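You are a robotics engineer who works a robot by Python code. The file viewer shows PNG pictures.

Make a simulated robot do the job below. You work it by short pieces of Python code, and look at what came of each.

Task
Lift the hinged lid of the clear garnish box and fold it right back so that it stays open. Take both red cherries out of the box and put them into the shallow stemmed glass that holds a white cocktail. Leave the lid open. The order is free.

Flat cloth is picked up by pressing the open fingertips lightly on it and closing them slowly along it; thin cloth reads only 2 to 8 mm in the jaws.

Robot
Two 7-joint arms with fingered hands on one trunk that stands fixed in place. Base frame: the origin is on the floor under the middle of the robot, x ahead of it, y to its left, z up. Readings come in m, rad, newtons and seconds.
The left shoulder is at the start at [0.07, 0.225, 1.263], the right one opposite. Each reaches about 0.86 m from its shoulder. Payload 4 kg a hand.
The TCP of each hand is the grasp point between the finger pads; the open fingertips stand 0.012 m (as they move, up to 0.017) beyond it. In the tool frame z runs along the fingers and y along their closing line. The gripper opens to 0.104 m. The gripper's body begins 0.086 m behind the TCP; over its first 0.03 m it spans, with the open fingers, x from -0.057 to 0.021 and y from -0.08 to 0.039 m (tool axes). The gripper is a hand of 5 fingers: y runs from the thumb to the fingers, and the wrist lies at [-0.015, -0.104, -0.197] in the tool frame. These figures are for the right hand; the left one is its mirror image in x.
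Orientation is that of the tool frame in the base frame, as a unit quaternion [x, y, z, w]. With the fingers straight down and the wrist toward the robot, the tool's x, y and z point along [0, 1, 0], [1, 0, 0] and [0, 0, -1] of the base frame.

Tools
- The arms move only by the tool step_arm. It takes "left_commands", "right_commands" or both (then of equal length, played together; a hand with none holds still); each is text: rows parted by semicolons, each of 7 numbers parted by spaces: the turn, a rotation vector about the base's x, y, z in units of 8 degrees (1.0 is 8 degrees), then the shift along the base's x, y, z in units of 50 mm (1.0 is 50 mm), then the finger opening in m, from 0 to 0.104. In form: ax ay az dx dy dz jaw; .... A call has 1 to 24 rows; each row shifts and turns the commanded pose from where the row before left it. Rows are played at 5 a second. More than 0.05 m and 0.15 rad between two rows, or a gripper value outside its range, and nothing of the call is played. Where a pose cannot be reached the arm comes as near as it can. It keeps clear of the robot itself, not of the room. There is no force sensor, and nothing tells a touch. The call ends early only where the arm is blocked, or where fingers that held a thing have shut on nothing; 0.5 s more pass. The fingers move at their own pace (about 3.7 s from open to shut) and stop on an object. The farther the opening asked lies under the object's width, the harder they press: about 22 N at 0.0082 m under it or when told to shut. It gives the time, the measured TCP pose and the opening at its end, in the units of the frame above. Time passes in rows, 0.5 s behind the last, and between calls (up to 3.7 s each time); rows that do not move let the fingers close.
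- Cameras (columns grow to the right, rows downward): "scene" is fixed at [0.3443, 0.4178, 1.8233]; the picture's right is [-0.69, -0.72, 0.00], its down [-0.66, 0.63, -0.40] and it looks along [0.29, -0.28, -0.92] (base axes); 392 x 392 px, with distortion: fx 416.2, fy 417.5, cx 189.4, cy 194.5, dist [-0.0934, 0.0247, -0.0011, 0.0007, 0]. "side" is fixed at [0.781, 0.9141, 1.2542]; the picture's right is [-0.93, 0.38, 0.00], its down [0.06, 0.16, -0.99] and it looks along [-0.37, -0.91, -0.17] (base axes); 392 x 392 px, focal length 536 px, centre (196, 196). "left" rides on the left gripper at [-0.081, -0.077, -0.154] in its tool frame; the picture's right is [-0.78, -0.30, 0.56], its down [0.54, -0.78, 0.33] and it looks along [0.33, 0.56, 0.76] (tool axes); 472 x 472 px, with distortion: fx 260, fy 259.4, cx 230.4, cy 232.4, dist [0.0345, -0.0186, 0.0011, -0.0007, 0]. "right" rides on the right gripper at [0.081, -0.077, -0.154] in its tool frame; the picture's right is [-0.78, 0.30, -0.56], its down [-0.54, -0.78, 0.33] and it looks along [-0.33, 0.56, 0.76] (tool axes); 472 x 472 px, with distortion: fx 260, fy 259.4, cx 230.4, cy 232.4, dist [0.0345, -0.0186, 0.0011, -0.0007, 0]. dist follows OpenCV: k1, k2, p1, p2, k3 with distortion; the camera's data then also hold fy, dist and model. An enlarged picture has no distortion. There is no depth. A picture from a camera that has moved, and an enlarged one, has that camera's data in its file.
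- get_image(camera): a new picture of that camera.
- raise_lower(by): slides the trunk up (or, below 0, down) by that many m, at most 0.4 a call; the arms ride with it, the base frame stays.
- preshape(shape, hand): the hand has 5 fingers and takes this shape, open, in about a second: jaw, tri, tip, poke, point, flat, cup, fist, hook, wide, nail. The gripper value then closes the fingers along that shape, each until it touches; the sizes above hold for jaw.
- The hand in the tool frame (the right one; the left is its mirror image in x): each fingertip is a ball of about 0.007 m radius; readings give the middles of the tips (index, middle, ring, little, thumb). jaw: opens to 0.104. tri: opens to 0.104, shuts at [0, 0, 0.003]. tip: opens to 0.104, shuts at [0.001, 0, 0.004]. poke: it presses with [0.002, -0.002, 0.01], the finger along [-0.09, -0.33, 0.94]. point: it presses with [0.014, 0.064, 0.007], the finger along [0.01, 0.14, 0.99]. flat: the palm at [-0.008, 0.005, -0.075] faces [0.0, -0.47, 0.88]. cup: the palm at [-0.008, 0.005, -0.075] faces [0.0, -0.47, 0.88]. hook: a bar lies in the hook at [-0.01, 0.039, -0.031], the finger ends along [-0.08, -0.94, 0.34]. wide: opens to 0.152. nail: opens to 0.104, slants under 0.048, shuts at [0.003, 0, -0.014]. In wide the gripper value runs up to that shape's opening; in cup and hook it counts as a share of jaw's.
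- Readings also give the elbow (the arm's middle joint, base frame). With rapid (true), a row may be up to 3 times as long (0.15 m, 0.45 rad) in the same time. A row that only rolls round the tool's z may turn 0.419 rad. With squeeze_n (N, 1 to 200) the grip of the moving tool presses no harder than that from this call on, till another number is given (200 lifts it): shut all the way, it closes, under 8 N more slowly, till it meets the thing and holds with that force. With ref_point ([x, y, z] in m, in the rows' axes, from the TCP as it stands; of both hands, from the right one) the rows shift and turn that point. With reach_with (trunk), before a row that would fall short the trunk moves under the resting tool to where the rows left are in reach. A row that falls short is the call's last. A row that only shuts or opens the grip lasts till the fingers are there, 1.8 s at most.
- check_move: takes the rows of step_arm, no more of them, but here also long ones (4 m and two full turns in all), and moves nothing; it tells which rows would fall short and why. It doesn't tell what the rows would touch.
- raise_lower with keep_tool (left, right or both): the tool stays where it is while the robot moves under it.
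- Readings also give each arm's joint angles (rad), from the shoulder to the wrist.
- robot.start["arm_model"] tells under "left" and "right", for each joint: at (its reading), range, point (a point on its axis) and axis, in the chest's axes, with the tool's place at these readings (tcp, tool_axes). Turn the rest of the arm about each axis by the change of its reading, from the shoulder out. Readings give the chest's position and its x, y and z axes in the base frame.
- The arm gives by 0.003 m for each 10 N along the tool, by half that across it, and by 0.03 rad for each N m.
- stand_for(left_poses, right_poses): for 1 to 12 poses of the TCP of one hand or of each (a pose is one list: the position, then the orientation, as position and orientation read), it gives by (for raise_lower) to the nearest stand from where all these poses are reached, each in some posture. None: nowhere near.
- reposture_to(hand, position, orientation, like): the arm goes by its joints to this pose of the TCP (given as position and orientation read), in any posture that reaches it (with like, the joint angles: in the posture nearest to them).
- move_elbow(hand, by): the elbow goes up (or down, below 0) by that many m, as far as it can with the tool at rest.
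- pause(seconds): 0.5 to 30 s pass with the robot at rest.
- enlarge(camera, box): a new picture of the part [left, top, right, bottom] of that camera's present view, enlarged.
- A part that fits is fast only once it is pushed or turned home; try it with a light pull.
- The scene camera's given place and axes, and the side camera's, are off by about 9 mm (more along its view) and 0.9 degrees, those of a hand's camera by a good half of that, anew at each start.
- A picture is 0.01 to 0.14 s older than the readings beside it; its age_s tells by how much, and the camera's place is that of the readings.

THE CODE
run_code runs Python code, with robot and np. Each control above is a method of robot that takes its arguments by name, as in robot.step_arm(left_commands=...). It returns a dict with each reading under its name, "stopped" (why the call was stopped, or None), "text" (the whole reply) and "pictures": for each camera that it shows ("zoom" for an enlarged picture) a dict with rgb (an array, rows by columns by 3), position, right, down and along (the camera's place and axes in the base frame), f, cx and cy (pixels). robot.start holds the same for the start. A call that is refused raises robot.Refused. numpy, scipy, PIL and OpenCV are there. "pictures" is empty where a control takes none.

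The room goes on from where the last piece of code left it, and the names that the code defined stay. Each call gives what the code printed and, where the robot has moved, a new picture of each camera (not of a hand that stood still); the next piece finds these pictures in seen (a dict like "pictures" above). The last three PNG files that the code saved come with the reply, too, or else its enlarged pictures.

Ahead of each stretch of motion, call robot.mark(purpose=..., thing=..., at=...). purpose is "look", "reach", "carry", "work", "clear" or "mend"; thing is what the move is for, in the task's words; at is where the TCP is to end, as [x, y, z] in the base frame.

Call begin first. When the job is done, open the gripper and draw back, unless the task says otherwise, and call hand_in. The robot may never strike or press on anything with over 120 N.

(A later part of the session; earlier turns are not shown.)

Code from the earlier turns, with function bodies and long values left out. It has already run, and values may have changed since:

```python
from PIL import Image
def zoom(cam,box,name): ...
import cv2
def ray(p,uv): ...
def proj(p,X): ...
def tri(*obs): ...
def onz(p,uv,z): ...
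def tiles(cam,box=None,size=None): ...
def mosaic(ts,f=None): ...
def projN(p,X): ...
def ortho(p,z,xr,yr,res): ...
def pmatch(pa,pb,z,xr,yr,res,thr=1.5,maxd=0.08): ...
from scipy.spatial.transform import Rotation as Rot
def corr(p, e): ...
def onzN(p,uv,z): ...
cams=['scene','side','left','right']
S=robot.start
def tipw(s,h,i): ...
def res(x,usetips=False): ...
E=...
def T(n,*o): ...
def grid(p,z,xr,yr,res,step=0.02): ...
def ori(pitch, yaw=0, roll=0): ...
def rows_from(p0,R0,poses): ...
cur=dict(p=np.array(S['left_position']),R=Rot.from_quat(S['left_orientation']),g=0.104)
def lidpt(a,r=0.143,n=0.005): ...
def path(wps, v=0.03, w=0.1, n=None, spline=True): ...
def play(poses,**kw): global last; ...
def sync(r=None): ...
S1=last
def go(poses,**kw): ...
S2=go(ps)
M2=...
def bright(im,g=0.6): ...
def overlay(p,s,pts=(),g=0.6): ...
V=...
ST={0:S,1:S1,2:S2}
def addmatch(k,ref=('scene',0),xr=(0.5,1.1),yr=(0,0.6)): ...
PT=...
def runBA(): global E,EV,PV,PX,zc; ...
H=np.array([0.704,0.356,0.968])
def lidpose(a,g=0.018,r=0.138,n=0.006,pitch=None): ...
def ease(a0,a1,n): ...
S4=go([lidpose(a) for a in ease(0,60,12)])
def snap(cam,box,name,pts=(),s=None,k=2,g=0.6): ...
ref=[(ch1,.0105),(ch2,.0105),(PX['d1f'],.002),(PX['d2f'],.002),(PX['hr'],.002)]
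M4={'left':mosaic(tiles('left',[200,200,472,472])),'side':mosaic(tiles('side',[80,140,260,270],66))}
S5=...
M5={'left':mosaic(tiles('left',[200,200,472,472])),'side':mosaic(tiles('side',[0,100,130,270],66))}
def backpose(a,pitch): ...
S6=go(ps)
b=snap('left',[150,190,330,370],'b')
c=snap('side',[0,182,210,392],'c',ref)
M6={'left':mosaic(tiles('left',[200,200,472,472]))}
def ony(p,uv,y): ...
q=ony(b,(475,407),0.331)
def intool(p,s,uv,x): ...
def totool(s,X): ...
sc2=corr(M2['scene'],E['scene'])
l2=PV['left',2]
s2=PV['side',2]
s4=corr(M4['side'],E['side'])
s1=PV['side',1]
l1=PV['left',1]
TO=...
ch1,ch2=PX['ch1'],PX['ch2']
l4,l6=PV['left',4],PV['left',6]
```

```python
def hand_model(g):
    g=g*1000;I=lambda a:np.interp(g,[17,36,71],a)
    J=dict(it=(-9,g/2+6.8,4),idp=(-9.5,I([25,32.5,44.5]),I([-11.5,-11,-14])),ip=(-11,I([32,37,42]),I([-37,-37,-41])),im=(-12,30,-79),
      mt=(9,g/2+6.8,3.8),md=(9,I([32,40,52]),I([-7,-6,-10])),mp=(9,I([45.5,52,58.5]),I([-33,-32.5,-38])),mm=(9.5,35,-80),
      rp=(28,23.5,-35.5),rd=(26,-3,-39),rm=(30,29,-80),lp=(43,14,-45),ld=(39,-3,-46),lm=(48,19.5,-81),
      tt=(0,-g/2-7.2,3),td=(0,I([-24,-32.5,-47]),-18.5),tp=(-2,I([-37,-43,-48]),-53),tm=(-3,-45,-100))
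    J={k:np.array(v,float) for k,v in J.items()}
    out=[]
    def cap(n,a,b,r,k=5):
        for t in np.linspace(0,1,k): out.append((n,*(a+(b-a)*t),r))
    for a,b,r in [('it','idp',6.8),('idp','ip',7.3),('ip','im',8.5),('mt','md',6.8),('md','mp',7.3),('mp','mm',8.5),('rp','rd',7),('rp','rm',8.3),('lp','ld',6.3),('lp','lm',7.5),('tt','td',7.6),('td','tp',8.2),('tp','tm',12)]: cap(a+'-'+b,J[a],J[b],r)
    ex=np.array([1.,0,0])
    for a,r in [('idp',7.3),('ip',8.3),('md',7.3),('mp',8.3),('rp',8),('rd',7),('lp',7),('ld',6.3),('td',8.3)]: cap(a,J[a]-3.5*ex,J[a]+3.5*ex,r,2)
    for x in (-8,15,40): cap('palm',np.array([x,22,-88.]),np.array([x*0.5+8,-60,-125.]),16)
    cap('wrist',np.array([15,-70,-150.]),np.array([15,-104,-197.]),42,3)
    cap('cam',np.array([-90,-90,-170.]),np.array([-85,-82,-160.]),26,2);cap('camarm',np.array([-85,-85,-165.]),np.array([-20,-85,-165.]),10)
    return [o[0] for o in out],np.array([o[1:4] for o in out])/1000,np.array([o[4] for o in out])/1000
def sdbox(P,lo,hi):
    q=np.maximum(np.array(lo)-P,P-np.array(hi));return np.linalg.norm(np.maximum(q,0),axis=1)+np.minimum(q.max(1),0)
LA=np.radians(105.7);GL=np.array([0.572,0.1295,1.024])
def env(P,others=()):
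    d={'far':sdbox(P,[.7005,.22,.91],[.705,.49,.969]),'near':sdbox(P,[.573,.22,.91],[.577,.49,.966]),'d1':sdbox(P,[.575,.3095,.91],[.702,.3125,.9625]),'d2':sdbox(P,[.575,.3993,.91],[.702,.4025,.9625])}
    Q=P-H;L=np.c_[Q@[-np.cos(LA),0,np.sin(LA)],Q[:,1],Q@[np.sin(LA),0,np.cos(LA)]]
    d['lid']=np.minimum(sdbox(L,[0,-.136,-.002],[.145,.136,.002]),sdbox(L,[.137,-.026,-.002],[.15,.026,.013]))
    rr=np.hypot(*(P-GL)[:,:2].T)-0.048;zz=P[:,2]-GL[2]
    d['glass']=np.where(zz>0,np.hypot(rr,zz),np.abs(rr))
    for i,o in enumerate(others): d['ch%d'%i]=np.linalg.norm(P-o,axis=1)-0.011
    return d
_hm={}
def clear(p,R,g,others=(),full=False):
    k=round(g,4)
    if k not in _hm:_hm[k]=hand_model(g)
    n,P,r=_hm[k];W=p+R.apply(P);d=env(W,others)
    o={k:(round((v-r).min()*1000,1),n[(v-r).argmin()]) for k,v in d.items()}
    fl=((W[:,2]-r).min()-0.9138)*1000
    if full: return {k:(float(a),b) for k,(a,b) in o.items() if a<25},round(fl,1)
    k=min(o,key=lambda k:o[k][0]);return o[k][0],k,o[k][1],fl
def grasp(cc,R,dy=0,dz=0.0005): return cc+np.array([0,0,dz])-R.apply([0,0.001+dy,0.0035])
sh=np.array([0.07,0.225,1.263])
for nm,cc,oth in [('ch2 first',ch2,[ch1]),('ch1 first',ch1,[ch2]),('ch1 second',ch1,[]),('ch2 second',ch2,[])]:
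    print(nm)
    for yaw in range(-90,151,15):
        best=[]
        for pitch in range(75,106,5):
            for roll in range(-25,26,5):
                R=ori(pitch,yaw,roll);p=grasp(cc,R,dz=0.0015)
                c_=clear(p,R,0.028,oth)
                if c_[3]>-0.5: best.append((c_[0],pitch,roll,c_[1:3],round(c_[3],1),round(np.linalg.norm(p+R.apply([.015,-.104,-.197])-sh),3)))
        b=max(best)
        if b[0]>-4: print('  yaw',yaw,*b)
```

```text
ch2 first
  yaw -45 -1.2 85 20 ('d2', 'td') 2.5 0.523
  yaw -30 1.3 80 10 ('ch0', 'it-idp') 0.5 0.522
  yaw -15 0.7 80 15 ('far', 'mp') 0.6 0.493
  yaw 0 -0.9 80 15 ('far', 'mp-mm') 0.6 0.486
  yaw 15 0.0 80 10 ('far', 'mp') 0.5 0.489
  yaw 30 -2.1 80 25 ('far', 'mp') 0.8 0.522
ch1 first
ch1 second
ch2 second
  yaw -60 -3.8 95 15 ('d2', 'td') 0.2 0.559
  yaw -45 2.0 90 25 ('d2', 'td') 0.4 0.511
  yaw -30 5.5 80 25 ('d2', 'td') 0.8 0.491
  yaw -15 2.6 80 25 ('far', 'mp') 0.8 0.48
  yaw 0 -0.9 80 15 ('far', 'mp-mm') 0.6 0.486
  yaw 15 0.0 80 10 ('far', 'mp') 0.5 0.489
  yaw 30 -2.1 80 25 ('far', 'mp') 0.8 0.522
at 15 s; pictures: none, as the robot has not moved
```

```python
def model(g,shape,hand):
    k=(round(g,4),shape,hand)
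    if k in _hm: return _hm[k]
    n,P,r=hand_model(g);P=P.copy();n=list(n)
    if shape=='tip':
        keep=[i for i,a in enumerate(n) if not a.startswith('m')]
        n=[n[i] for i in keep];P=P[keep];r=r[keep]
        for i,a in enumerate(n):
            if a.startswith('i'): P[i,0]+=0.008*(P[i,2]+0.079)/0.083
        mm,mp,md=np.array([9.5,35,-80]),np.array([10,27,-31]),np.array([10,-2,-35])
        ad=[('mp-mm',mp+(mm-mp)*t,8.5) for t in np.linspace(0,1,5)]+[('mp-md',mp+(md-mp)*t,7.3) for t in np.linspace(0,1,5)]+[('mp',mp+[s,0,0],8.3) for s in(-3.5,3.5)]
        n+=[a[0] for a in ad];P=np.vstack([P,np.array([a[1] for a in ad])/1000]);r=np.r_[r,[a[2]/1000 for a in ad]]
    if hand=='right':P[:,0]*=-1
    _hm[k]=(n,P,r);return _hm[k]
def clear(p,R,g,others=(),full=False,shape='tri',hand='left'):
    n,P,r=model(g,shape,hand);W=p+R.apply(P);d=env(W,others)
    o={k:(float(round((v-r).min()*1000,1)),n[(v-r).argmin()]) for k,v in d.items()}
    fl=float(round(((W[:,2]-r).min()-0.9138)*1000,1))
    if full: return {k:v for k,v in o.items() if v[0]<20},fl
    k=min(o,key=lambda k:o[k][0]);return o[k][0],k,o[k][1],fl
def gpose(cc,R,shape,hand,g):
    p=cc-R.apply([0,0.001 if shape=='tri' else 0,0.0035])
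    n,P,r=model(g,shape,hand);fl=((p+R.apply(P))[:,2]-r).min()-0.9138
    z=R.apply([0,0,1]);up=max(0,0.001-fl)/-z[2]
    return p-z*up,up
for shape,hand in [('tri','left'),('tri','right'),('tip','left'),('tip','right')]:
  g=0.019 if shape=='tri' else 0.021
  for nm,cc,oth in [('ch2 first',ch2,[ch1]),('ch1 second',ch1,[])]:
    print(shape,hand,nm)
    for yaw in range(-90,181,15):
        best=[]
        for pitch in range(70,111,5):
            for roll in range(-40,41,5):
                R=ori(pitch,yaw,roll);p,up=gpose(cc,R,shape,hand,g)
                if up>0.004: continue
                c_=clear(p,R,g,oth,shape=shape,hand=hand)
                m=1 if hand=='left' else -1
                best.append((c_[0],pitch,roll,c_[1:3],round(up*1000,1),round(np.linalg.norm(p+R.apply([.015*m,-.104,-.197])-sh*[1,m,1]),3)))
        b=max(best)
        if b[0]>-3: print('  yaw',yaw,*b)
```

```text
tri left ch2 first
  yaw -75 -2.8 95 25 ('d2', 'td-tp') 3.7 0.548
  yaw -60 0.5 90 30 ('ch0', 'md') 3.2 0.516
  yaw -45 1.6 80 35 ('near', 'tp-tm') 1.5 0.492
  yaw -30 5.2 75 20 ('d2', 'tp-tm') 2.7 0.497
  yaw -15 4.9 75 15 ('d2', 'rd') 2.8 0.485
  yaw 0 5.8 75 15 ('ch0', 'idp') 2.8 0.476
  yaw 15 6.4 75 15 ('d2', 'md') 2.8 0.479
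  yaw 30 0.4 75 15 ('d2', 'md') 2.8 0.496
  yaw 45 -2.7 75 20 ('d2', 'md') 2.7 0.533
  yaw 135 -0.8 90 -30 ('near', 'lp-lm') 3.0 0.6
  yaw 150 0.9 95 -25 ('d1', 'ld') 3.5 0.625
  yaw 165 2.0 100 -15 ('d1', 'ld') 3.2 0.646
  yaw 180 4.4 110 0 ('d2', 'ip') 3.8 0.635
tri left ch1 second
  yaw 45 -2.3 80 -25 ('far', 'idp') 0.8 0.489
  yaw 60 -2.4 90 -25 ('d2', 'mp') 1.9 0.502
  yaw 75 -2.8 95 -20 ('d1', 'td-tp') 2.4 0.525
  yaw 90 -2.9 100 -20 ('d1', 'td-tp') 3.7 0.539
tri right ch2 first
  yaw -75 -2.6 100 5 ('d2', 'td-tp') 1.6 0.852
  yaw -60 -1.0 95 15 ('d1', 'mp') 1.8 0.81
  yaw -45 -1.9 80 25 ('d2', 'tp-tm') 1.1 0.78
  yaw -30 0.3 75 15 ('d2', 'tp-tm') 2.8 0.773
  yaw -15 4.3 75 5 ('ch0', 'md') 2.8 0.762
  yaw 0 6.9 75 0 ('d2', 'idp') 2.8 0.742
  yaw 15 4.2 75 5 ('far', 'mp') 2.8 0.709
  yaw 30 1.1 75 10 ('far', 'mp') 2.8 0.696
  yaw 45 0.0 75 10 ('d2', 'idp') 2.8 0.703
  yaw 60 -2.3 75 5 ('d2', 'idp') 2.8 0.716
  yaw 150 -0.7 90 -30 ('lid', 'wrist') 3.2 0.798
  yaw 165 -2.5 100 -15 ('d2', 'rp-rm') 3.4 0.843
tri right ch1 second
  yaw 45 -1.6 75 -40 ('far', 'md') 2.1 0.708
  yaw 60 -2.3 90 -35 ('far', 'md') 3.9 0.721
  yaw 75 -2.1 95 -25 ('d1', 'td-tp') 3.4 0.73
  yaw 120 -1.6 105 -10 ('lid', 'ld') 3.7 0.805
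  yaw 135 0.4 105 -10 ('d1', 'td') 3.7 0.817
  yaw 150 -0.8 105 -10 ('lid', 'wrist') 3.7 0.831
  yaw 165 -1.6 110 0 ('far', 'td') 3.5 0.866
  yaw 180 -1.2 110 0 ('far', 'td') 3.5 0.869
tip left ch2 first
  yaw -90 -0.2 105 30 ('d2', 'td-tp') 3.2 0.539
  yaw -75 2.3 105 15 ('d2', 'td') 3.1 0.571
  yaw -60 2.6 95 30 ('ch0', 'idp') 0.1 0.515
  yaw -45 3.0 85 25 ('d2', 'td') 0.0 0.511
  yaw -30 5.4 75 20 ('d2', 'tp-tm') 2.7 0.498
  yaw -15 6.3 75 20 ('near', 'tp-tm') 2.7 0.48
  yaw 0 8.7 75 20 ('ch0', 'idp') 2.7 0.474
  yaw 15 7.7 80 20 ('d2', 'rp') 1.2 0.494
  yaw 30 5.6 80 20 ('far', 'ip') 1.2 0.515
  yaw 45 4.6 75 10 ('d2', 'rp-rm') 2.8 0.514
  yaw 60 1.4 75 5 ('d2', 'mp') 2.8 0.533
  yaw 75 -0.6 75 0 ('d2', 'idp') 2.8 0.554
  yaw 90 -1.5 75 -15 ('d1', 'tp-tm') 2.8 0.553
  yaw 105 -2.0 80 -25 ('near', 'lp-lm') 1.1 0.561
  yaw 120 -1.3 85 -25 ('d2', 'idp') 0.0 0.587
  yaw 135 -0.9 90 -30 ('near', 'lp-lm') 0.0 0.601
  yaw 150 3.5 100 -25 ('d2', 'ip') 0.7 0.607
  yaw 165 3.7 105 -15 ('d1', 'ld') 2.5 0.626
  yaw 180 8.0 105 0 ('d1', 'lp') 2.9 0.654
tip left ch1 second
  yaw 30 -2.0 75 -20 ('far', 'idp') 2.5 0.487
  yaw 45 -1.1 80 -25 ('d1', 'tp-tm') 0.8 0.49
  yaw 60 -0.1 90 -25 ('d1', 'td-tp') 0.0 0.504
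  yaw 75 1.7 105 -15 ('far', 'ip') 2.3 0.548
  yaw 90 1.5 110 -15 ('d2', 'mp-mm') 3.9 0.555
  yaw 105 1.7 110 -15 ('d1', 'td') 3.9 0.562
  yaw 120 0.4 110 -15 ('d1', 'td') 3.9 0.574
tip right ch2 first
  yaw -90 1.2 110 20 ('d1', 'mp-mm') 4.0 0.805
  yaw -75 0.4 105 15 ('ch0', 'idp') 2.5 0.81
  yaw -60 0.8 95 20 ('d2', 'td') 0.0 0.796
  yaw -45 1.7 90 15 ('ch0', 'idp') 0.0 0.79
  yaw -30 3.4 90 5 ('d1', 'lp') 0.0 0.795
  yaw -15 8.0 85 0 ('d2', 'tp-tm') 0.0 0.782
  yaw 0 11.0 75 0 ('near', 'tp-tm') 2.8 0.743
  yaw 15 8.1 75 0 ('d2', 'idp') 2.8 0.718
  yaw 30 5.5 75 5 ('d2', 'idp') 2.8 0.7
  yaw 45 2.7 75 10 ('far', 'lp') 2.8 0.703
  yaw 60 -1.2 75 5 ('far', 'lp') 2.8 0.717
  yaw 75 -2.2 75 0 ('d2', 'idp') 2.8 0.733
  yaw 90 -1.2 75 0 ('d2', 'idp-ip') 2.8 0.763
  yaw 105 -0.8 75 -5 ('d1', 'tp-tm') 2.8 0.785
  yaw 120 0.5 80 -15 ('d2', 'mp') 1.2 0.792
  yaw 135 1.3 85 -25 ('ch0', 'tt-td') 0.0 0.791
  yaw 150 2.8 95 -30 ('d2', 'rp') 0.1 0.788
  yaw 165 6.9 105 -35 ('d2', 'rp') 3.1 0.776
  yaw 180 6.5 105 -25 ('d2', 'rp') 3.2 0.824
tip right ch1 second
  yaw -90 -2.8 75 20 ('d2', 'tp-tm') 2.5 0.915
  yaw -75 -1.5 75 10 ('d1', 'mp') 2.6 0.894
  yaw -60 -2.2 75 0 ('far', 'ip') 2.6 0.88
  yaw 15 1.7 70 -40 ('far', 'idp') 3.7 0.77
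  yaw 30 5.8 70 -35 ('far', 'it-idp') 3.9 0.722
  yaw 45 3.6 80 -35 ('d1', 'tp-tm') 0.6 0.719
  yaw 60 1.4 90 -35 ('far', 'rp') 0.0 0.723
  yaw 75 -0.3 100 -35 ('d2', 'ip-im') 1.3 0.732
  yaw 90 0.4 105 -30 ('d1', 'td-tp') 2.9 0.739
  yaw 105 -2.5 105 -20 ('d1', 'td-tp') 2.9 0.763
  yaw 120 -1.7 105 -10 ('lid', 'ld') 2.8 0.806
  yaw 135 0.4 105 -10 ('d1', 'td') 2.8 0.818
  yaw 150 0.6 105 -15 ('d1', 'td') 2.8 0.814
  yaw 165 -1.6 105 -20 ('far', 'td') 2.9 0.816
at 15 s; pictures: none, as the robot has not moved
```

```python
best=[]
for yaw in range(-30,21,5):
  for pitch in (73,75,77,79,81):
    for roll in (10,13,16,19,22):
        R=ori(pitch,yaw,roll);p,up=gpose(ch2,R,'tri','left',0.026)
        for dy in (0,-0.001,-0.002):
            q=p+R.apply([0,dy,0])*[1,1,0]
            c_=clear(q,R,0.027,[ch1]);best.append((c_[0],yaw,pitch,roll,dy,round(up*1000,1),c_[1:]))
for lim in (2.5,3.3,4,5):
    print(lim,*sorted([b for b in best if b[5]<=lim],reverse=True)[:3],sep='\n   ')
def fineopt(cc,shape,g,upmax,starts):
    from scipy.optimize import minimize
    out=[]
    for s0 in starts:
        def f(x):
            R=ori(*x);p=cc-R.apply([0,0,0.0035+upmax]);n,P,r=model(g,shape,'left');W=p+R.apply(P)
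            return -1000*min(min((v-r).min() for v in env(W).values()),(W[:,2]-r).min()-0.9138+0.002)
        o=minimize(f,s0,method='Nelder-Mead',options=dict(initial_simplex=np.array(s0)+np.vstack([np.zeros(3),np.eye(3)*6])));out.append((round(-o.fun,1),o.x.round(0)))
    return out
for up in (0.003,0.005,0.007):
    print(up,'tip',fineopt(ch1,'tip',0.021,up,[(70,30,-20),(90,60,-25),(108,100,-15)]))
    print(up,'tri',fineopt(ch1,'tri',0.018,up,[(70,30,-20),(90,60,-25),(108,100,-15)]))
```

```text
2.5
   (3.5, -25, 79, 13, -0.002, np.float64(2.2), ('ch0', 'it-idp', 0.9))
   (3.4, -10, 79, 13, -0.002, np.float64(2.2), ('far', 'mp', 0.9))
   (3.4, -15, 79, 13, -0.002, np.float64(2.2), ('ch0', 'it-idp', 0.9))
3.3
   (5.0, 0, 77, 13, -0.002, np.float64(3.0), ('far', 'mp', 0.9))
   (5.0, -5, 77, 13, -0.002, np.float64(3.0), ('ch0', 'it-idp', 0.9))
   (4.9, 0, 77, 16, -0.002, np.float64(2.9), ('far', 'mp', 0.9))
4
   (7.1, 5, 75, 13, -0.002, np.float64(3.7), ('far', 'mp', 0.9))
   (7.0, 10, 75, 13, -0.002, np.float64(3.7), ('far', 'mp', 0.9))
   (6.6, 5, 75, 16, -0.002, np.float64(3.7), ('ch0', 'it-idp', 0.9))
5
   (7.9, 15, 73, 19, -0.002, np.float64(4.5), ('far', 'mp', 0.9))
   (7.8, 10, 73, 16, -0.001, np.float64(4.5), ('ch0', 'it-idp', 0.9))
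   (7.8, 10, 73, 13, 0, np.float64(4.5), ('far', 'mp', 0.9))
0.003 tip [(np.float64(0.3), array([ 64.,  21., -16.])), (np.float64(2.2), array([ 95.,  62., -22.])), (np.float64(3.1), array([107.,  79., -13.]))]
0.003 tri [(np.float64(0.2), array([ 65.,  26., -20.])), (np.float64(-0.2), array([ 82.,  52., -27.])), (np.float64(1.0), array([107., 107., -15.]))]
0.005 tip [(np.float64(1.5), array([ 63.,  17., -12.])), (np.float64(2.9), array([ 99.,  67., -20.])), (np.float64(3.9), array([107.,  81., -13.]))]
0.005 tri [(np.float64(0.1), array([ 70.,  32., -23.])), (np.float64(0.1), array([ 80.,  50., -27.])), (np.float64(2.2), array([110., 113., -15.]))]
0.007 tip [(np.float64(2.3), array([ 60.,  12., -11.])), (np.float64(4.2), array([107.,  85., -18.])), (np.float64(3.2), array([110., 101., -14.]))]
0.007 tri [(np.float64(0.9), array([ 73.,  37., -24.])), (np.float64(0.3), array([ 80.,  45., -26.])), (np.float64(3.6), array([112., 118., -14.]))]
at 15 s; pictures: none, as the robot has not moved
```

```python
R2=ori(77,0,14);p2,up=gpose(ch2,R2,'tri','left',0.026);p2=p2+R2.apply([0,-0.001,0])*[1,1,0]
ad2=np.array([-0.12,-0.12,1.]);hov2=p2+ad2*0.04
print(p2,up,[clear(p2+ad2*h,R2,0.028,[ch1])[:3] for h in (0,.01,.02,.04,.06)])
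p0=cur['p'].copy();R0=cur['R']
psA=[(p0+[-0.001*i,0,dz],ori(84-i*0.8),0.063) for i,dz in enumerate((0.006,0.02,0.038,0.052))]
save=dict(cur);cur.update(p=psA[-1][0],R=psA[-1][1],g=0.063)
psB=path([([0.69,0.357,1.135],ori(79,0,2),0.054),([0.635,0.36,1.06],ori(77,0,9),0.04),(hov2,R2,0.028)],v=0.028)
cur.update(save)
for p,R,g in psA+psB: print(p,round(g,3),clear(p,R,max(g,0.035),[ch1,ch2])[:3])
print(robot.check_move(left_commands=rows_from(cur['p'],cur['R'],psA+psB))['text'])
```

```text
[0.6484 0.3707 0.9296] 0.0029567386881363808 [(3.8, 'far', 'mp'), (8.6, 'far', 'md-mp'), (11.8, 'far', 'md-mp'), (20.1, 'd2', 'mt-md'), (28.3, 'lid', 'md')]
[0.7493 0.356  1.0908] 0.063 (9.3, 'lid', 'rp-rd')
[0.7483 0.356  1.1048] 0.063 (19.3, 'lid', 'tt-td')
[0.7473 0.356  1.1228] 0.063 (24.9, 'lid', 'tt-td')
[0.7463 0.356  1.1368] 0.063 (29.8, 'lid', 'tt-td')
[0.7368 0.3561 1.1368] 0.062 (27.6, 'lid', 'it-idp')
[0.715  0.3564 1.1363] 0.058 (19.9, 'lid', 'it-idp')
[0.6913 0.357  1.1351] 0.054 (23.1, 'lid', 'it-idp')
[0.6704 0.3576 1.1256] 0.05 (34.5, 'lid', 'md')
[0.6508 0.3584 1.103 ] 0.046 (43.4, 'lid', 'md')
[0.6376 0.3593 1.0757] 0.042 (49.9, 'lid', 'md')
[0.635  0.3605 1.0509] 0.039 (46.9, 'lid', 'md')
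[0.6355 0.3619 1.0262] 0.035 (40.7, 'lid', 'md')
[0.6378 0.3637 0.9999] 0.032 (31.5, 'lid', 'md')
[0.6414 0.3653 0.9786] 0.029 (22.3, 'lid', 'md')
[0.6436 0.3659 0.9696] 0.028 (17.8, 'lid', 'md')
every row is in reach
left fingertips at the last pose, as now bent (base frame): [[0.683, 0.355, 0.971], [0.683, 0.372, 0.975], [0.626, 0.376, 1.025], [0.623, 0.385, 1.034], [0.608, 0.367, 0.957]]
at 15 s; pictures: scene, side
```

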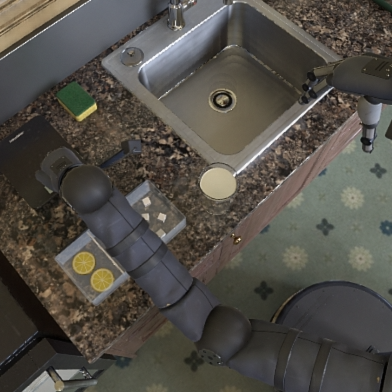

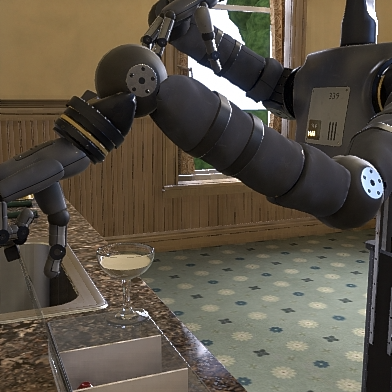

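```python
robot.mark(purpose='clear',thing='hinged lid of the garnish box',at=psA[-1][0].round(4).tolist())
go(psA)
c=snap('side',[0,182,210,392],'c',ref)
robot.mark(purpose='reach',thing='first red cherry',at=p2.round(4).tolist())
S7=go(psB)
ref=[(ch1,.0105),(ch2,.0105),(PX['d1f'],.002),(PX['d2f'],.002),(PX['hr'],.002)]
a=snap('side',[0,182,210,392],'a',ref);b=snap('left',[165,215,335,385],'b',ref)
```

```text
rows 4 stopped None t 16.3
pos [0.7487, 0.3549, 1.1367] err mm [ 2.3565 -1.1    -0.1073] rot err deg [-0.1556  0.1307 -0.0926]
width 0.0628 tips [[-0.0075, 0.0383, 0.0041], [0.0091, 0.0383, 0.0043], [0.0248, -0.0071, -0.0551], [0.0357, -0.0079, -0.0624], [0.0007, -0.0398, 0.0032]]
q [1.138, 0.431, -0.234, 1.094, 0.489, -1.391, -0.003] elbow [0.3508, 0.3566, 1.1539] chest [0.0006, 0.0006, 1.2625]
>> left joints allow a turn about the tool's z of: [0.873, -1.571]
rows 11 stopped None t 19.0
pos [0.6445, 0.3632, 0.9677] err mm [ 0.9434 -2.7247 -1.9453] rot err deg [-0.0896 -0.0876 -0.062 ]
width 0.0285 tips [[-0.0093, 0.0209, 0.0049], [0.0087, 0.02, 0.0044], [0.0248, -0.0071, -0.0551], [0.0357, -0.0079, -0.0624], [-0.0001, -0.0202, 0.0024]]
q [0.475, 0.559, -0.209, 1.662, 0.284, -1.178, 0.126] elbow [0.2166, 0.3983, 1.0204] chest [0.0007, 0.0007, 1.2625]
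>> left joints allow a turn about the tool's z of: [2.443, -3.142]
at 19 s; pictures: scene, left, side, c.png, a.png, b.png
```

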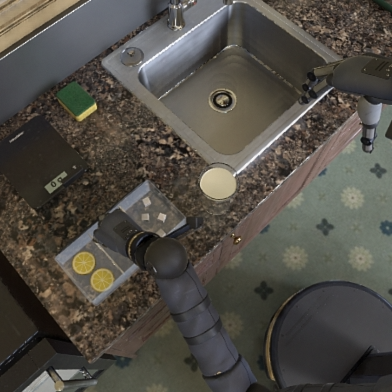

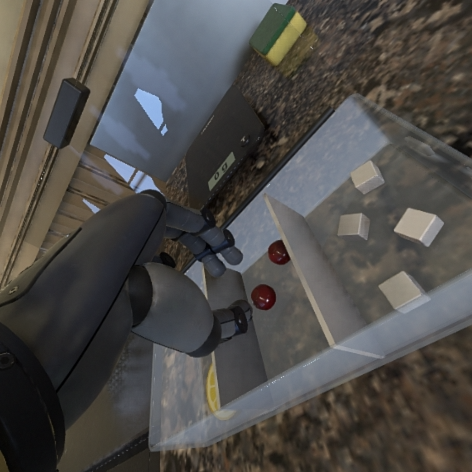

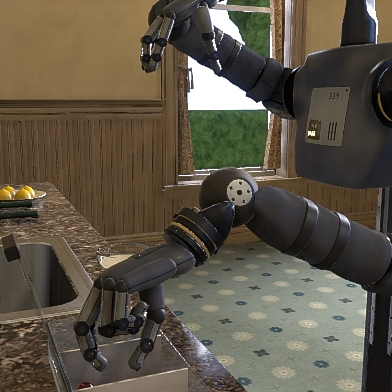

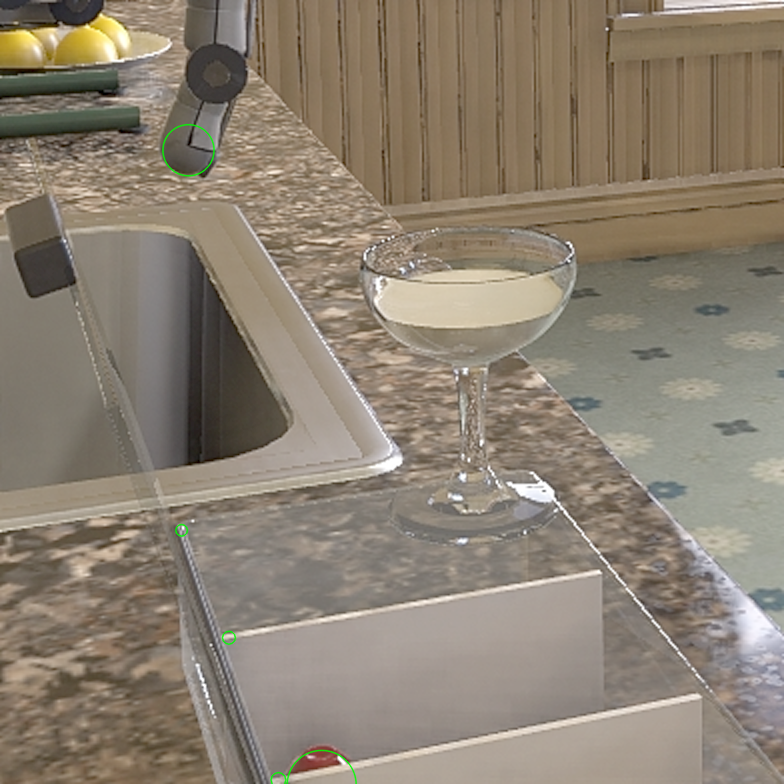

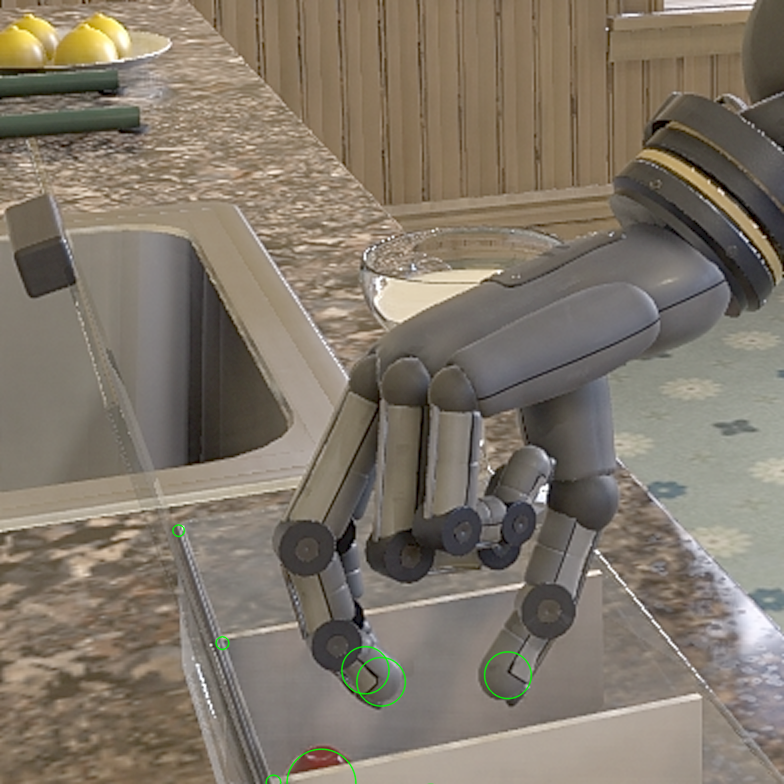

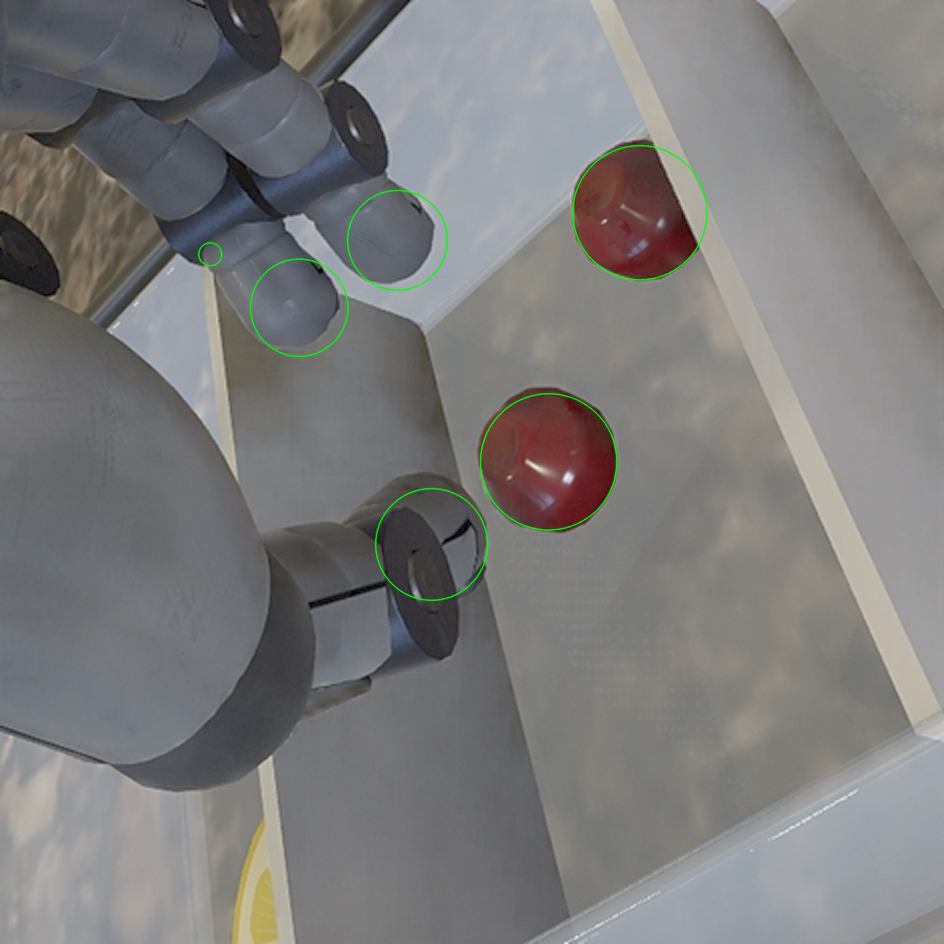

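```python
r=robot.get_image(camera='left');print(r['text'][:400]);print(r.keys())
pl=r['pictures']['left'];print(pl['position'],seen['left']['position'],S7['pictures']['left']['position'] if 'left' in S7['pictures'] else None)
for s in (S,S1,S2,S4,S5,S6,S7):
    if 'left' in s['pictures']: print(totool(s,s['pictures']['left']['position']))
```

```text
taken
dict_keys(['stopped', 'text', 'taken', 'pictures'])
[0.5361 0.2537 1.0764] [0.5361 0.2537 1.0764] None
[ -81.068   -75.2    -152.8299]
at 19 s; pictures: none, as the robot has not moved
```

```python
for k in (0,1,2,4,5,6): print(k,totool(ST[k],V['left',k]['position']))
print(7,totool(S7,pl['position']))
def camR(p): return Rot.from_matrix(np.stack([p['right'],p['down'],p['along']],1))
Rtc=Rot.concatenate([Rot.from_quat(ST[k]['left_orientation']).inv()*camR(V['left',k]) for k in (0,1,2,4,5,6)]).mean()
ptc=np.array([-0.081,-0.077,-0.154])
def tcp_from_cam(p):
    R=camR(p)*Rtc.inv();return p['position']-R.apply(ptc),R
t,Rt=tcp_from_cam(pl);print(t,(t-cur['p'])*1000,np.degrees((Rt*cur['R'].inv()).as_rotvec()))
print(robot.check_move(left_commands='0 0 0 0 0 0 0.028')['text'])
print([tipw(S7,'left',i) for i in (0,1,4)])
print([cur['p']+cur['R'].apply(S7['left_fingertips'][i]) for i in (0,1,4)])
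```

```text
0 [ -81.068   -75.2    -152.8299]
1 [ -80.6034  -76.6898 -153.1824]
2 [ -81.3726  -77.2918 -153.2847]
4 [ -81.6123  -76.7    -154.831 ]
5 [ -82.1     -77.6106 -153.6119]
6 [ -80.8698  -75.6448 -152.9178]
7 [ -80.2305  -75.6449 -152.9621]
[0.6462 0.3641 0.9673] [ 2.64   -1.8205 -2.3125] [-0.0457 -0.1118 -0.1113]
every row is in reach
left fingertips at the last pose, as now bent (base frame): [[0.666, 0.355, 0.967], [0.665, 0.373, 0.971], [0.626, 0.376, 1.025], [0.623, 0.385, 1.034], [0.625, 0.366, 0.962]]
[array([0.666 , 0.3542, 0.9654]), array([0.665 , 0.3716, 0.97  ]), array([0.6254, 0.3648, 0.961 ])]
[array([0.665 , 0.3569, 0.9673]), array([0.664 , 0.3743, 0.972 ]), array([0.6244, 0.3675, 0.9629])]
at 19 s; pictures: scene, side
```

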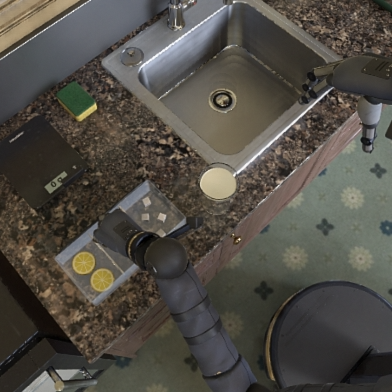

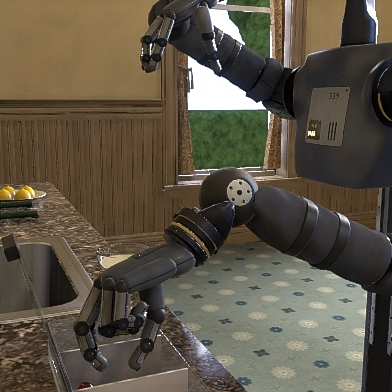

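```python
ptc=np.array([-0.0811,-0.0764,-0.1534])
cur['p']=cur['p']+np.array([1.2,-1.8,-1.5])/1000
zt=R2.apply([0,0,1])
ps=path([(p2-zt*0.014,R2,0.028),(p2,R2,0.028)],v=0.012)
S8=go(ps)
a=snap('side',[20,272,140,392],'a',ref);b=snap('left',[185,215,315,345],'b',ref)
print('cherry in tool',totool(S8,ch2))
```

```text
rows 6 stopped None t 20.5
pos [0.6477, 0.3686, 0.9319] err mm [-0.6566 -2.1247  2.2547] rot err deg [-0.0896 -0.0876 -0.062 ]
width 0.0287 tips [[-0.0093, 0.0209, 0.0049], [0.0095, 0.0209, 0.0043], [0.0248, -0.0071, -0.0551], [0.0361, -0.0077, -0.0616], [0.0002, -0.0218, 0.003]]
q [0.435, 0.546, -0.213, 1.59, 0.265, -1.073, 0.12] elbow [0.2067, 0.3904, 1.0135] chest [-0.0016, -0.0009, 1.2622]
>> left joints allow a turn about the tool's z of: [2.269, -2.793]
cherry in tool [1.4798 1.9674 9.4443]
at 21 s; pictures: scene, left, side, a.png, b.png
```

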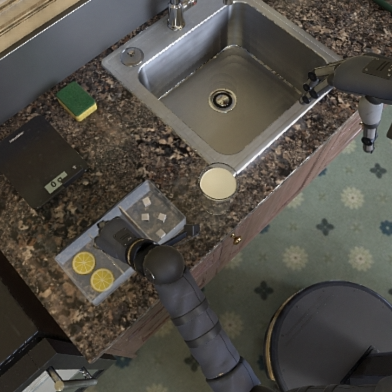

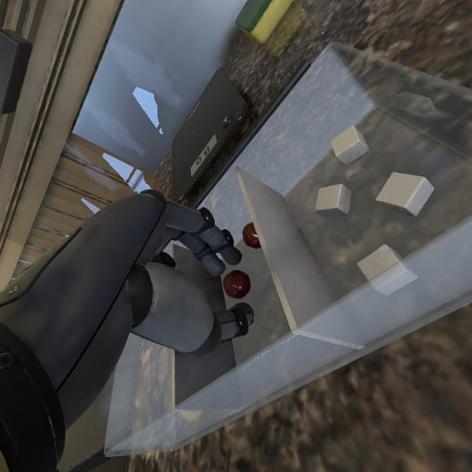

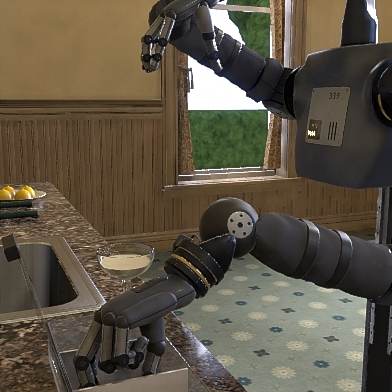

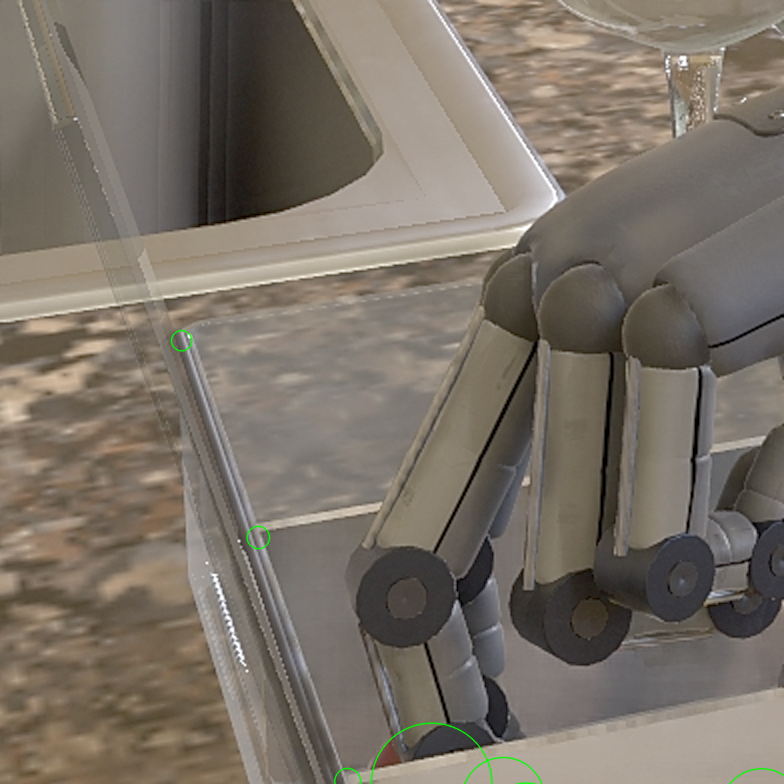

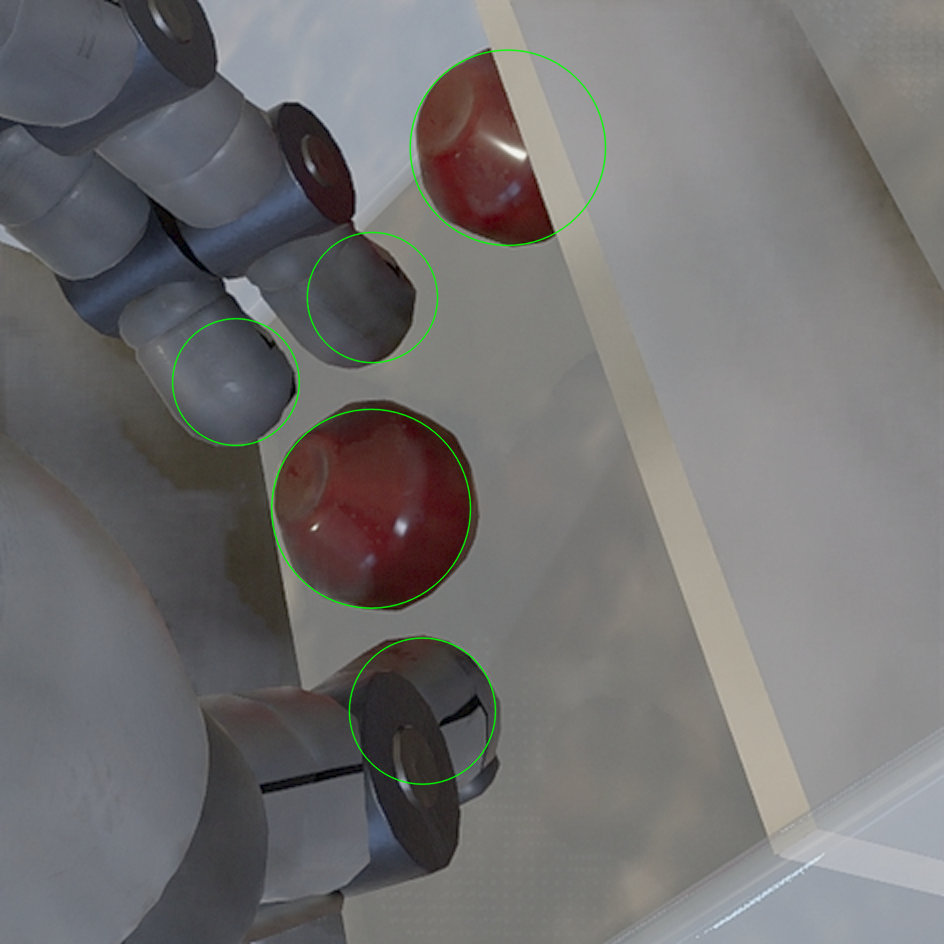

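```python
print(S7['chest axes'],S8['chest axes'])
pl=robot.get_image(camera='left')['pictures']['left'];t,Rt=tcp_from_cam(pl);print(t,(t-cur['p'])*1000)
print(clear(t,Rt,0.0285,[ch1],full=True))
print([tipw(S8,'left',i) for i in (0,1,4)])
a=snap('side',[110,292,210,392],'a',ref,g=0.5);b=snap('left',[205,265,285,345],'b',ref,g=0.45);c=snap('scene',[45,165,225,345],'c',ref)
```

```text
[[1.0, 0.0, -0.0002], [0.0, 1.0, -0.0001], [0.0002, 0.0001, 1.0]] [[1.0, 0.0, 0.0007], [0.0, 1.0, 0.0004], [-0.0007, -0.0004, 1.0]]
[0.6475 0.3703 0.9314] [-0.8617 -0.4727  1.7274]
({'far': (5.1, 'mp'), 'near': (7.9, 'tp-tm'), 'd2': (8.4, 'rd'), 'lid': (6.6, 'mp'), 'ch0': (5.6, 'it-idp')}, 2.4)
[array([0.6692, 0.3596, 0.9296]), array([0.669 , 0.3777, 0.9347]), array([0.6271, 0.3707, 0.9243])]
at 21 s; pictures: a.png, b.png, c.png
```

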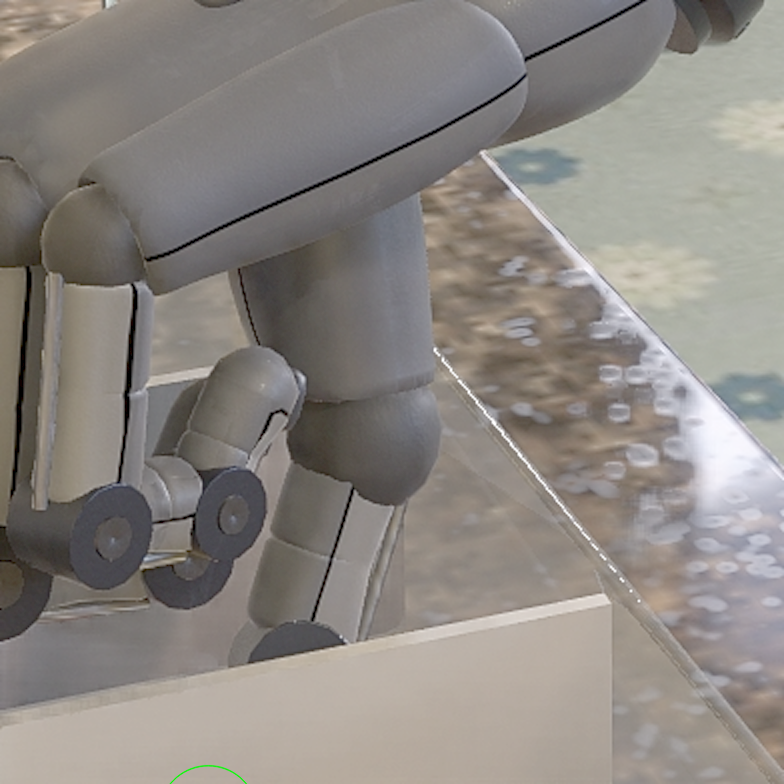

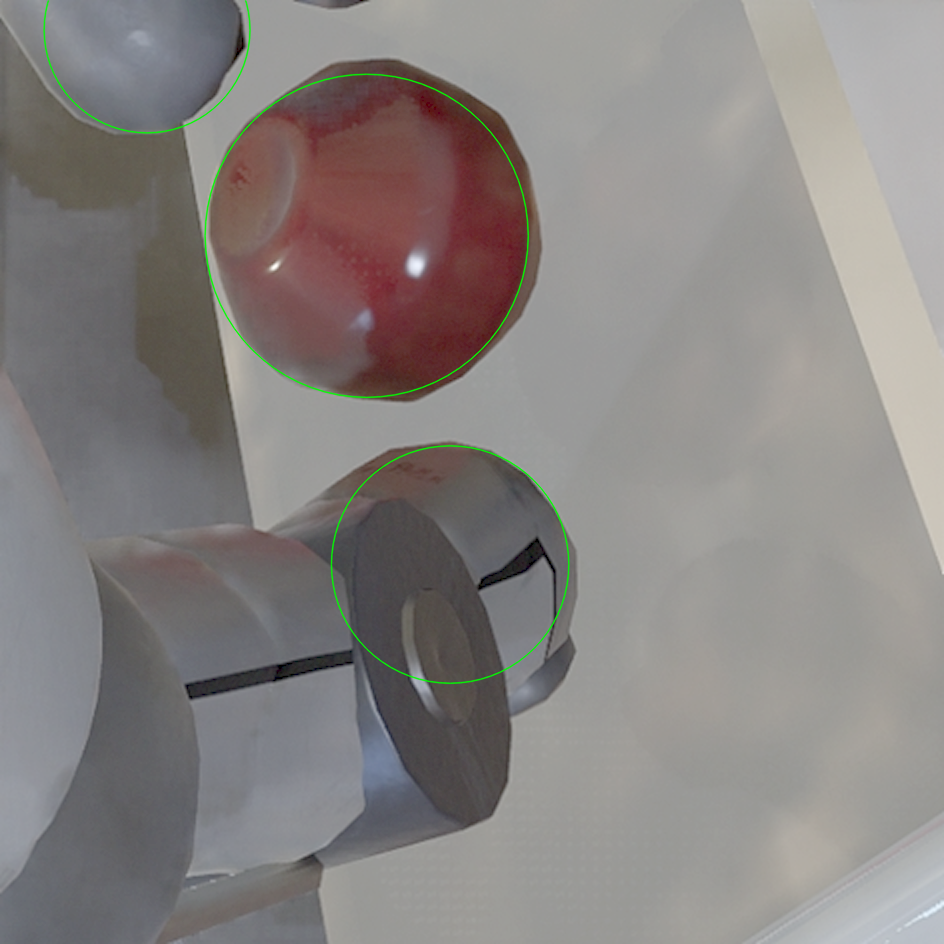

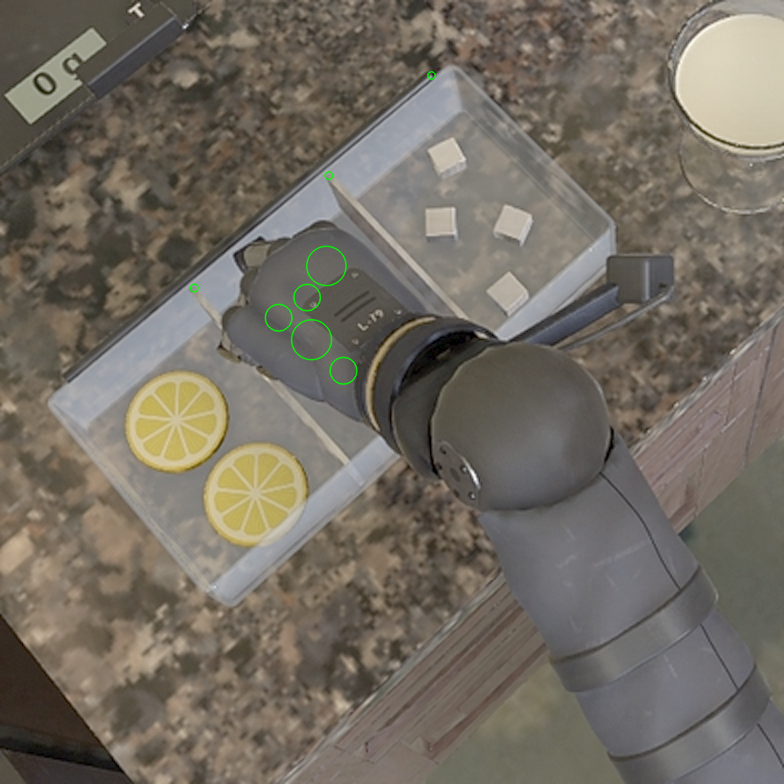

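```python
R2b=ori(82,0,12);p2b=np.array([0.6490,0.3708,0.9302])
print(clear(p2b,R2b,0.021,[ch1],full=True))
ps=[(np.array([0.6480,0.3708,0.9308]),ori(80,0,13),0.024),(p2b,R2b,0.020),(p2b,R2b,0.0)]
S9=go(ps,squeeze_n=4)
b=snap('left',[185,215,315,345],'b',ref,g=0.5)
print('cherry in tool',totool(S9,ch2))
```

```text
({'far': (1.3, 'mp-mm'), 'near': (16.5, 'tp-tm'), 'd2': (5.1, 'rp'), 'lid': (2.9, 'mp-mm'), 'ch0': (5.3, 'idp')}, 3.5)
rows 3 stopped None t 22.3
pos [0.6496, 0.372, 0.9316] err mm [0.6 1.2 1.4] rot err deg [ 0.036  -0.0028  0.1094]
width 0.0168 tips [[-0.0094, 0.0149, 0.0039], [0.009, 0.0144, 0.0028], [0.024, -0.0066, -0.0591], [0.0364, -0.0086, -0.0649], [-0.0001, -0.014, 0.002]]
q [0.499, 0.538, -0.222, 1.536, 0.314, -1.168, 0.106] elbow [0.2245, 0.3912, 1.0215] chest [0.0011, -0.0, 1.2617]
>> left joints allow a turn about the tool's z of: [1.745, -2.443]
cherry in tool [-1.5043  1.0655  7.9218]
at 22 s; pictures: scene, left, side, b.png
```

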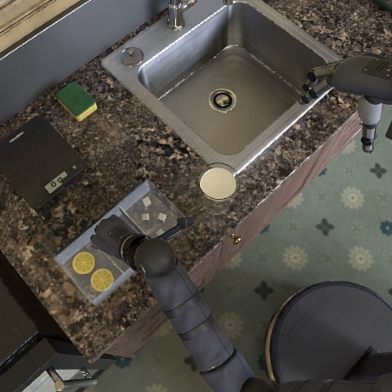

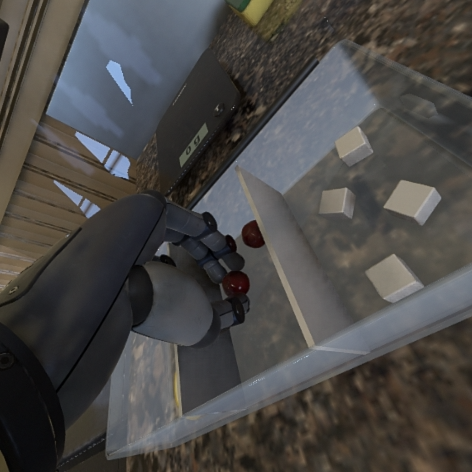

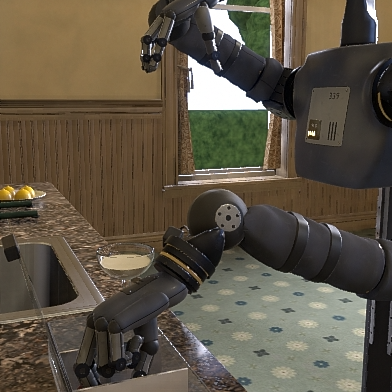

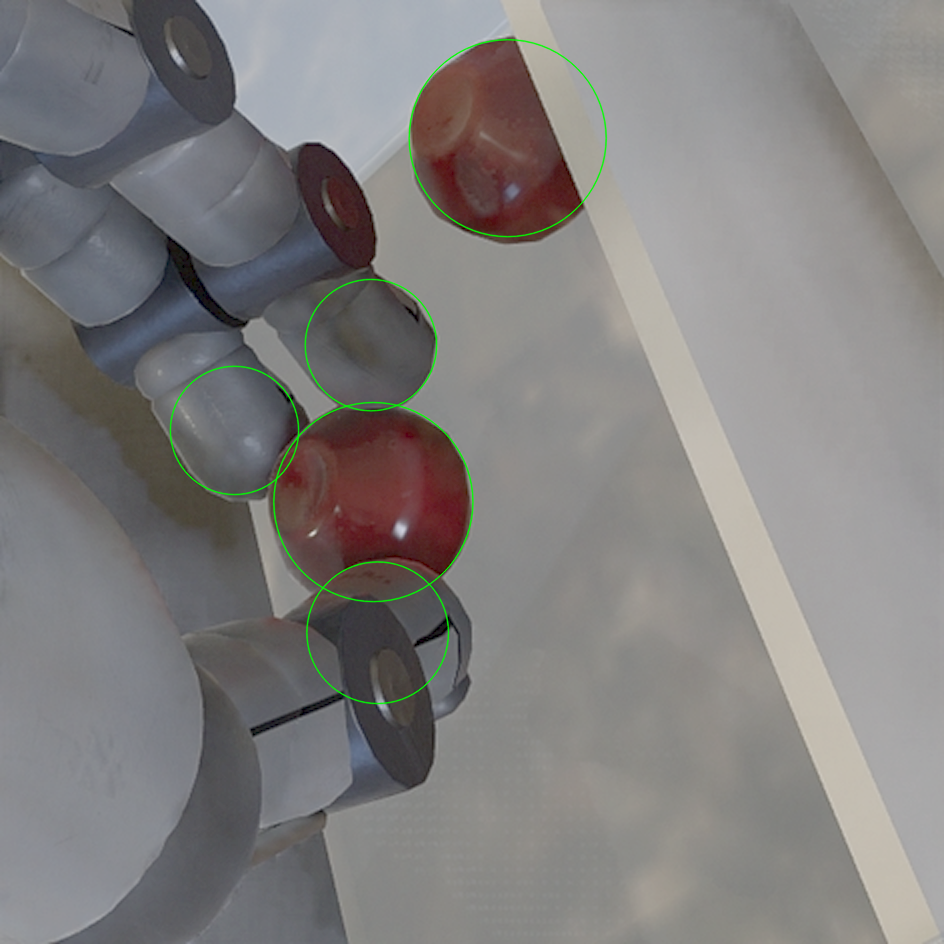

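```python
sc,sd,le,ri=[PV[c,0] for c in cams]
GL=T('glass rim',(sc,(874,725)),(le,(1031,568)),(ri,(458,873)),(sd,(501,998)))
T('glass liq',(sc,(872,734)),(le,(1031,593)),(ri,(452,885)),(sd,(501,1046)))
print('rim radius',np.linalg.norm(onz(sc,(796,725),GL[2])-onz(sc,(951,725),GL[2]))/2, onz(sc,(874,725),GL[2]))
Rg=ori(82,-5,0);cin=np.array([0,0.001,0.0075])
pg=np.array([GL[0]-0.003,GL[1]-0.004,1.018])-Rg.apply(cin);print(pg,clear(pg,Rg,0.03,full=True))
robot.mark(purpose='carry',thing='first red cherry',at=pg.round(4).tolist())
ps=[(p2b+np.array([-0.15,-0.12,1])*h,ori(82,0,12-h*60),0.0) for h in (0.005,0.015,0.03,0.045,0.055)]
S10=go(ps)
b=snap('left',[185,215,315,345],'b',ref,g=0.5);a=snap('side',[40,272,160,392],'a',ref)
```

```text
glass rim [0.5718 0.1295 1.0235] [0.8045 1.9612 2.2955 1.642 ]
glass liq [0.5733 0.1289 1.0049] [1.6917 1.8672 2.1855 0.5346]
rim radius 0.04247952111852518 [0.5725 0.1299 1.0235]
[0.5668 0.1256 1.0253] ({'glass': (9.6, 'tt-td')}, 97.8)
rows 5 stopped None t 23.8
pos [0.6409, 0.3659, 0.9845] err mm [ 0.15  1.7  -0.7 ] rot err deg [ 0.3979 -0.1469  0.1373]
width 0.0169 tips [[-0.009, 0.0144, 0.0038], [0.0078, 0.0139, 0.0037], [0.025, -0.0058, -0.0605], [0.0361, -0.0075, -0.0674], [-0.0001, -0.014, 0.002]]
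q [0.548, 0.565, -0.182, 1.632, 0.394, -1.309, 0.113] elbow [0.2331, 0.4001, 1.0362] chest [0.0012, -0.0, 1.2617]
>> left joints allow a turn about the tool's z of: [2.094, -2.618]
at 24 s; pictures: scene, left, side, b.png, a.png
```

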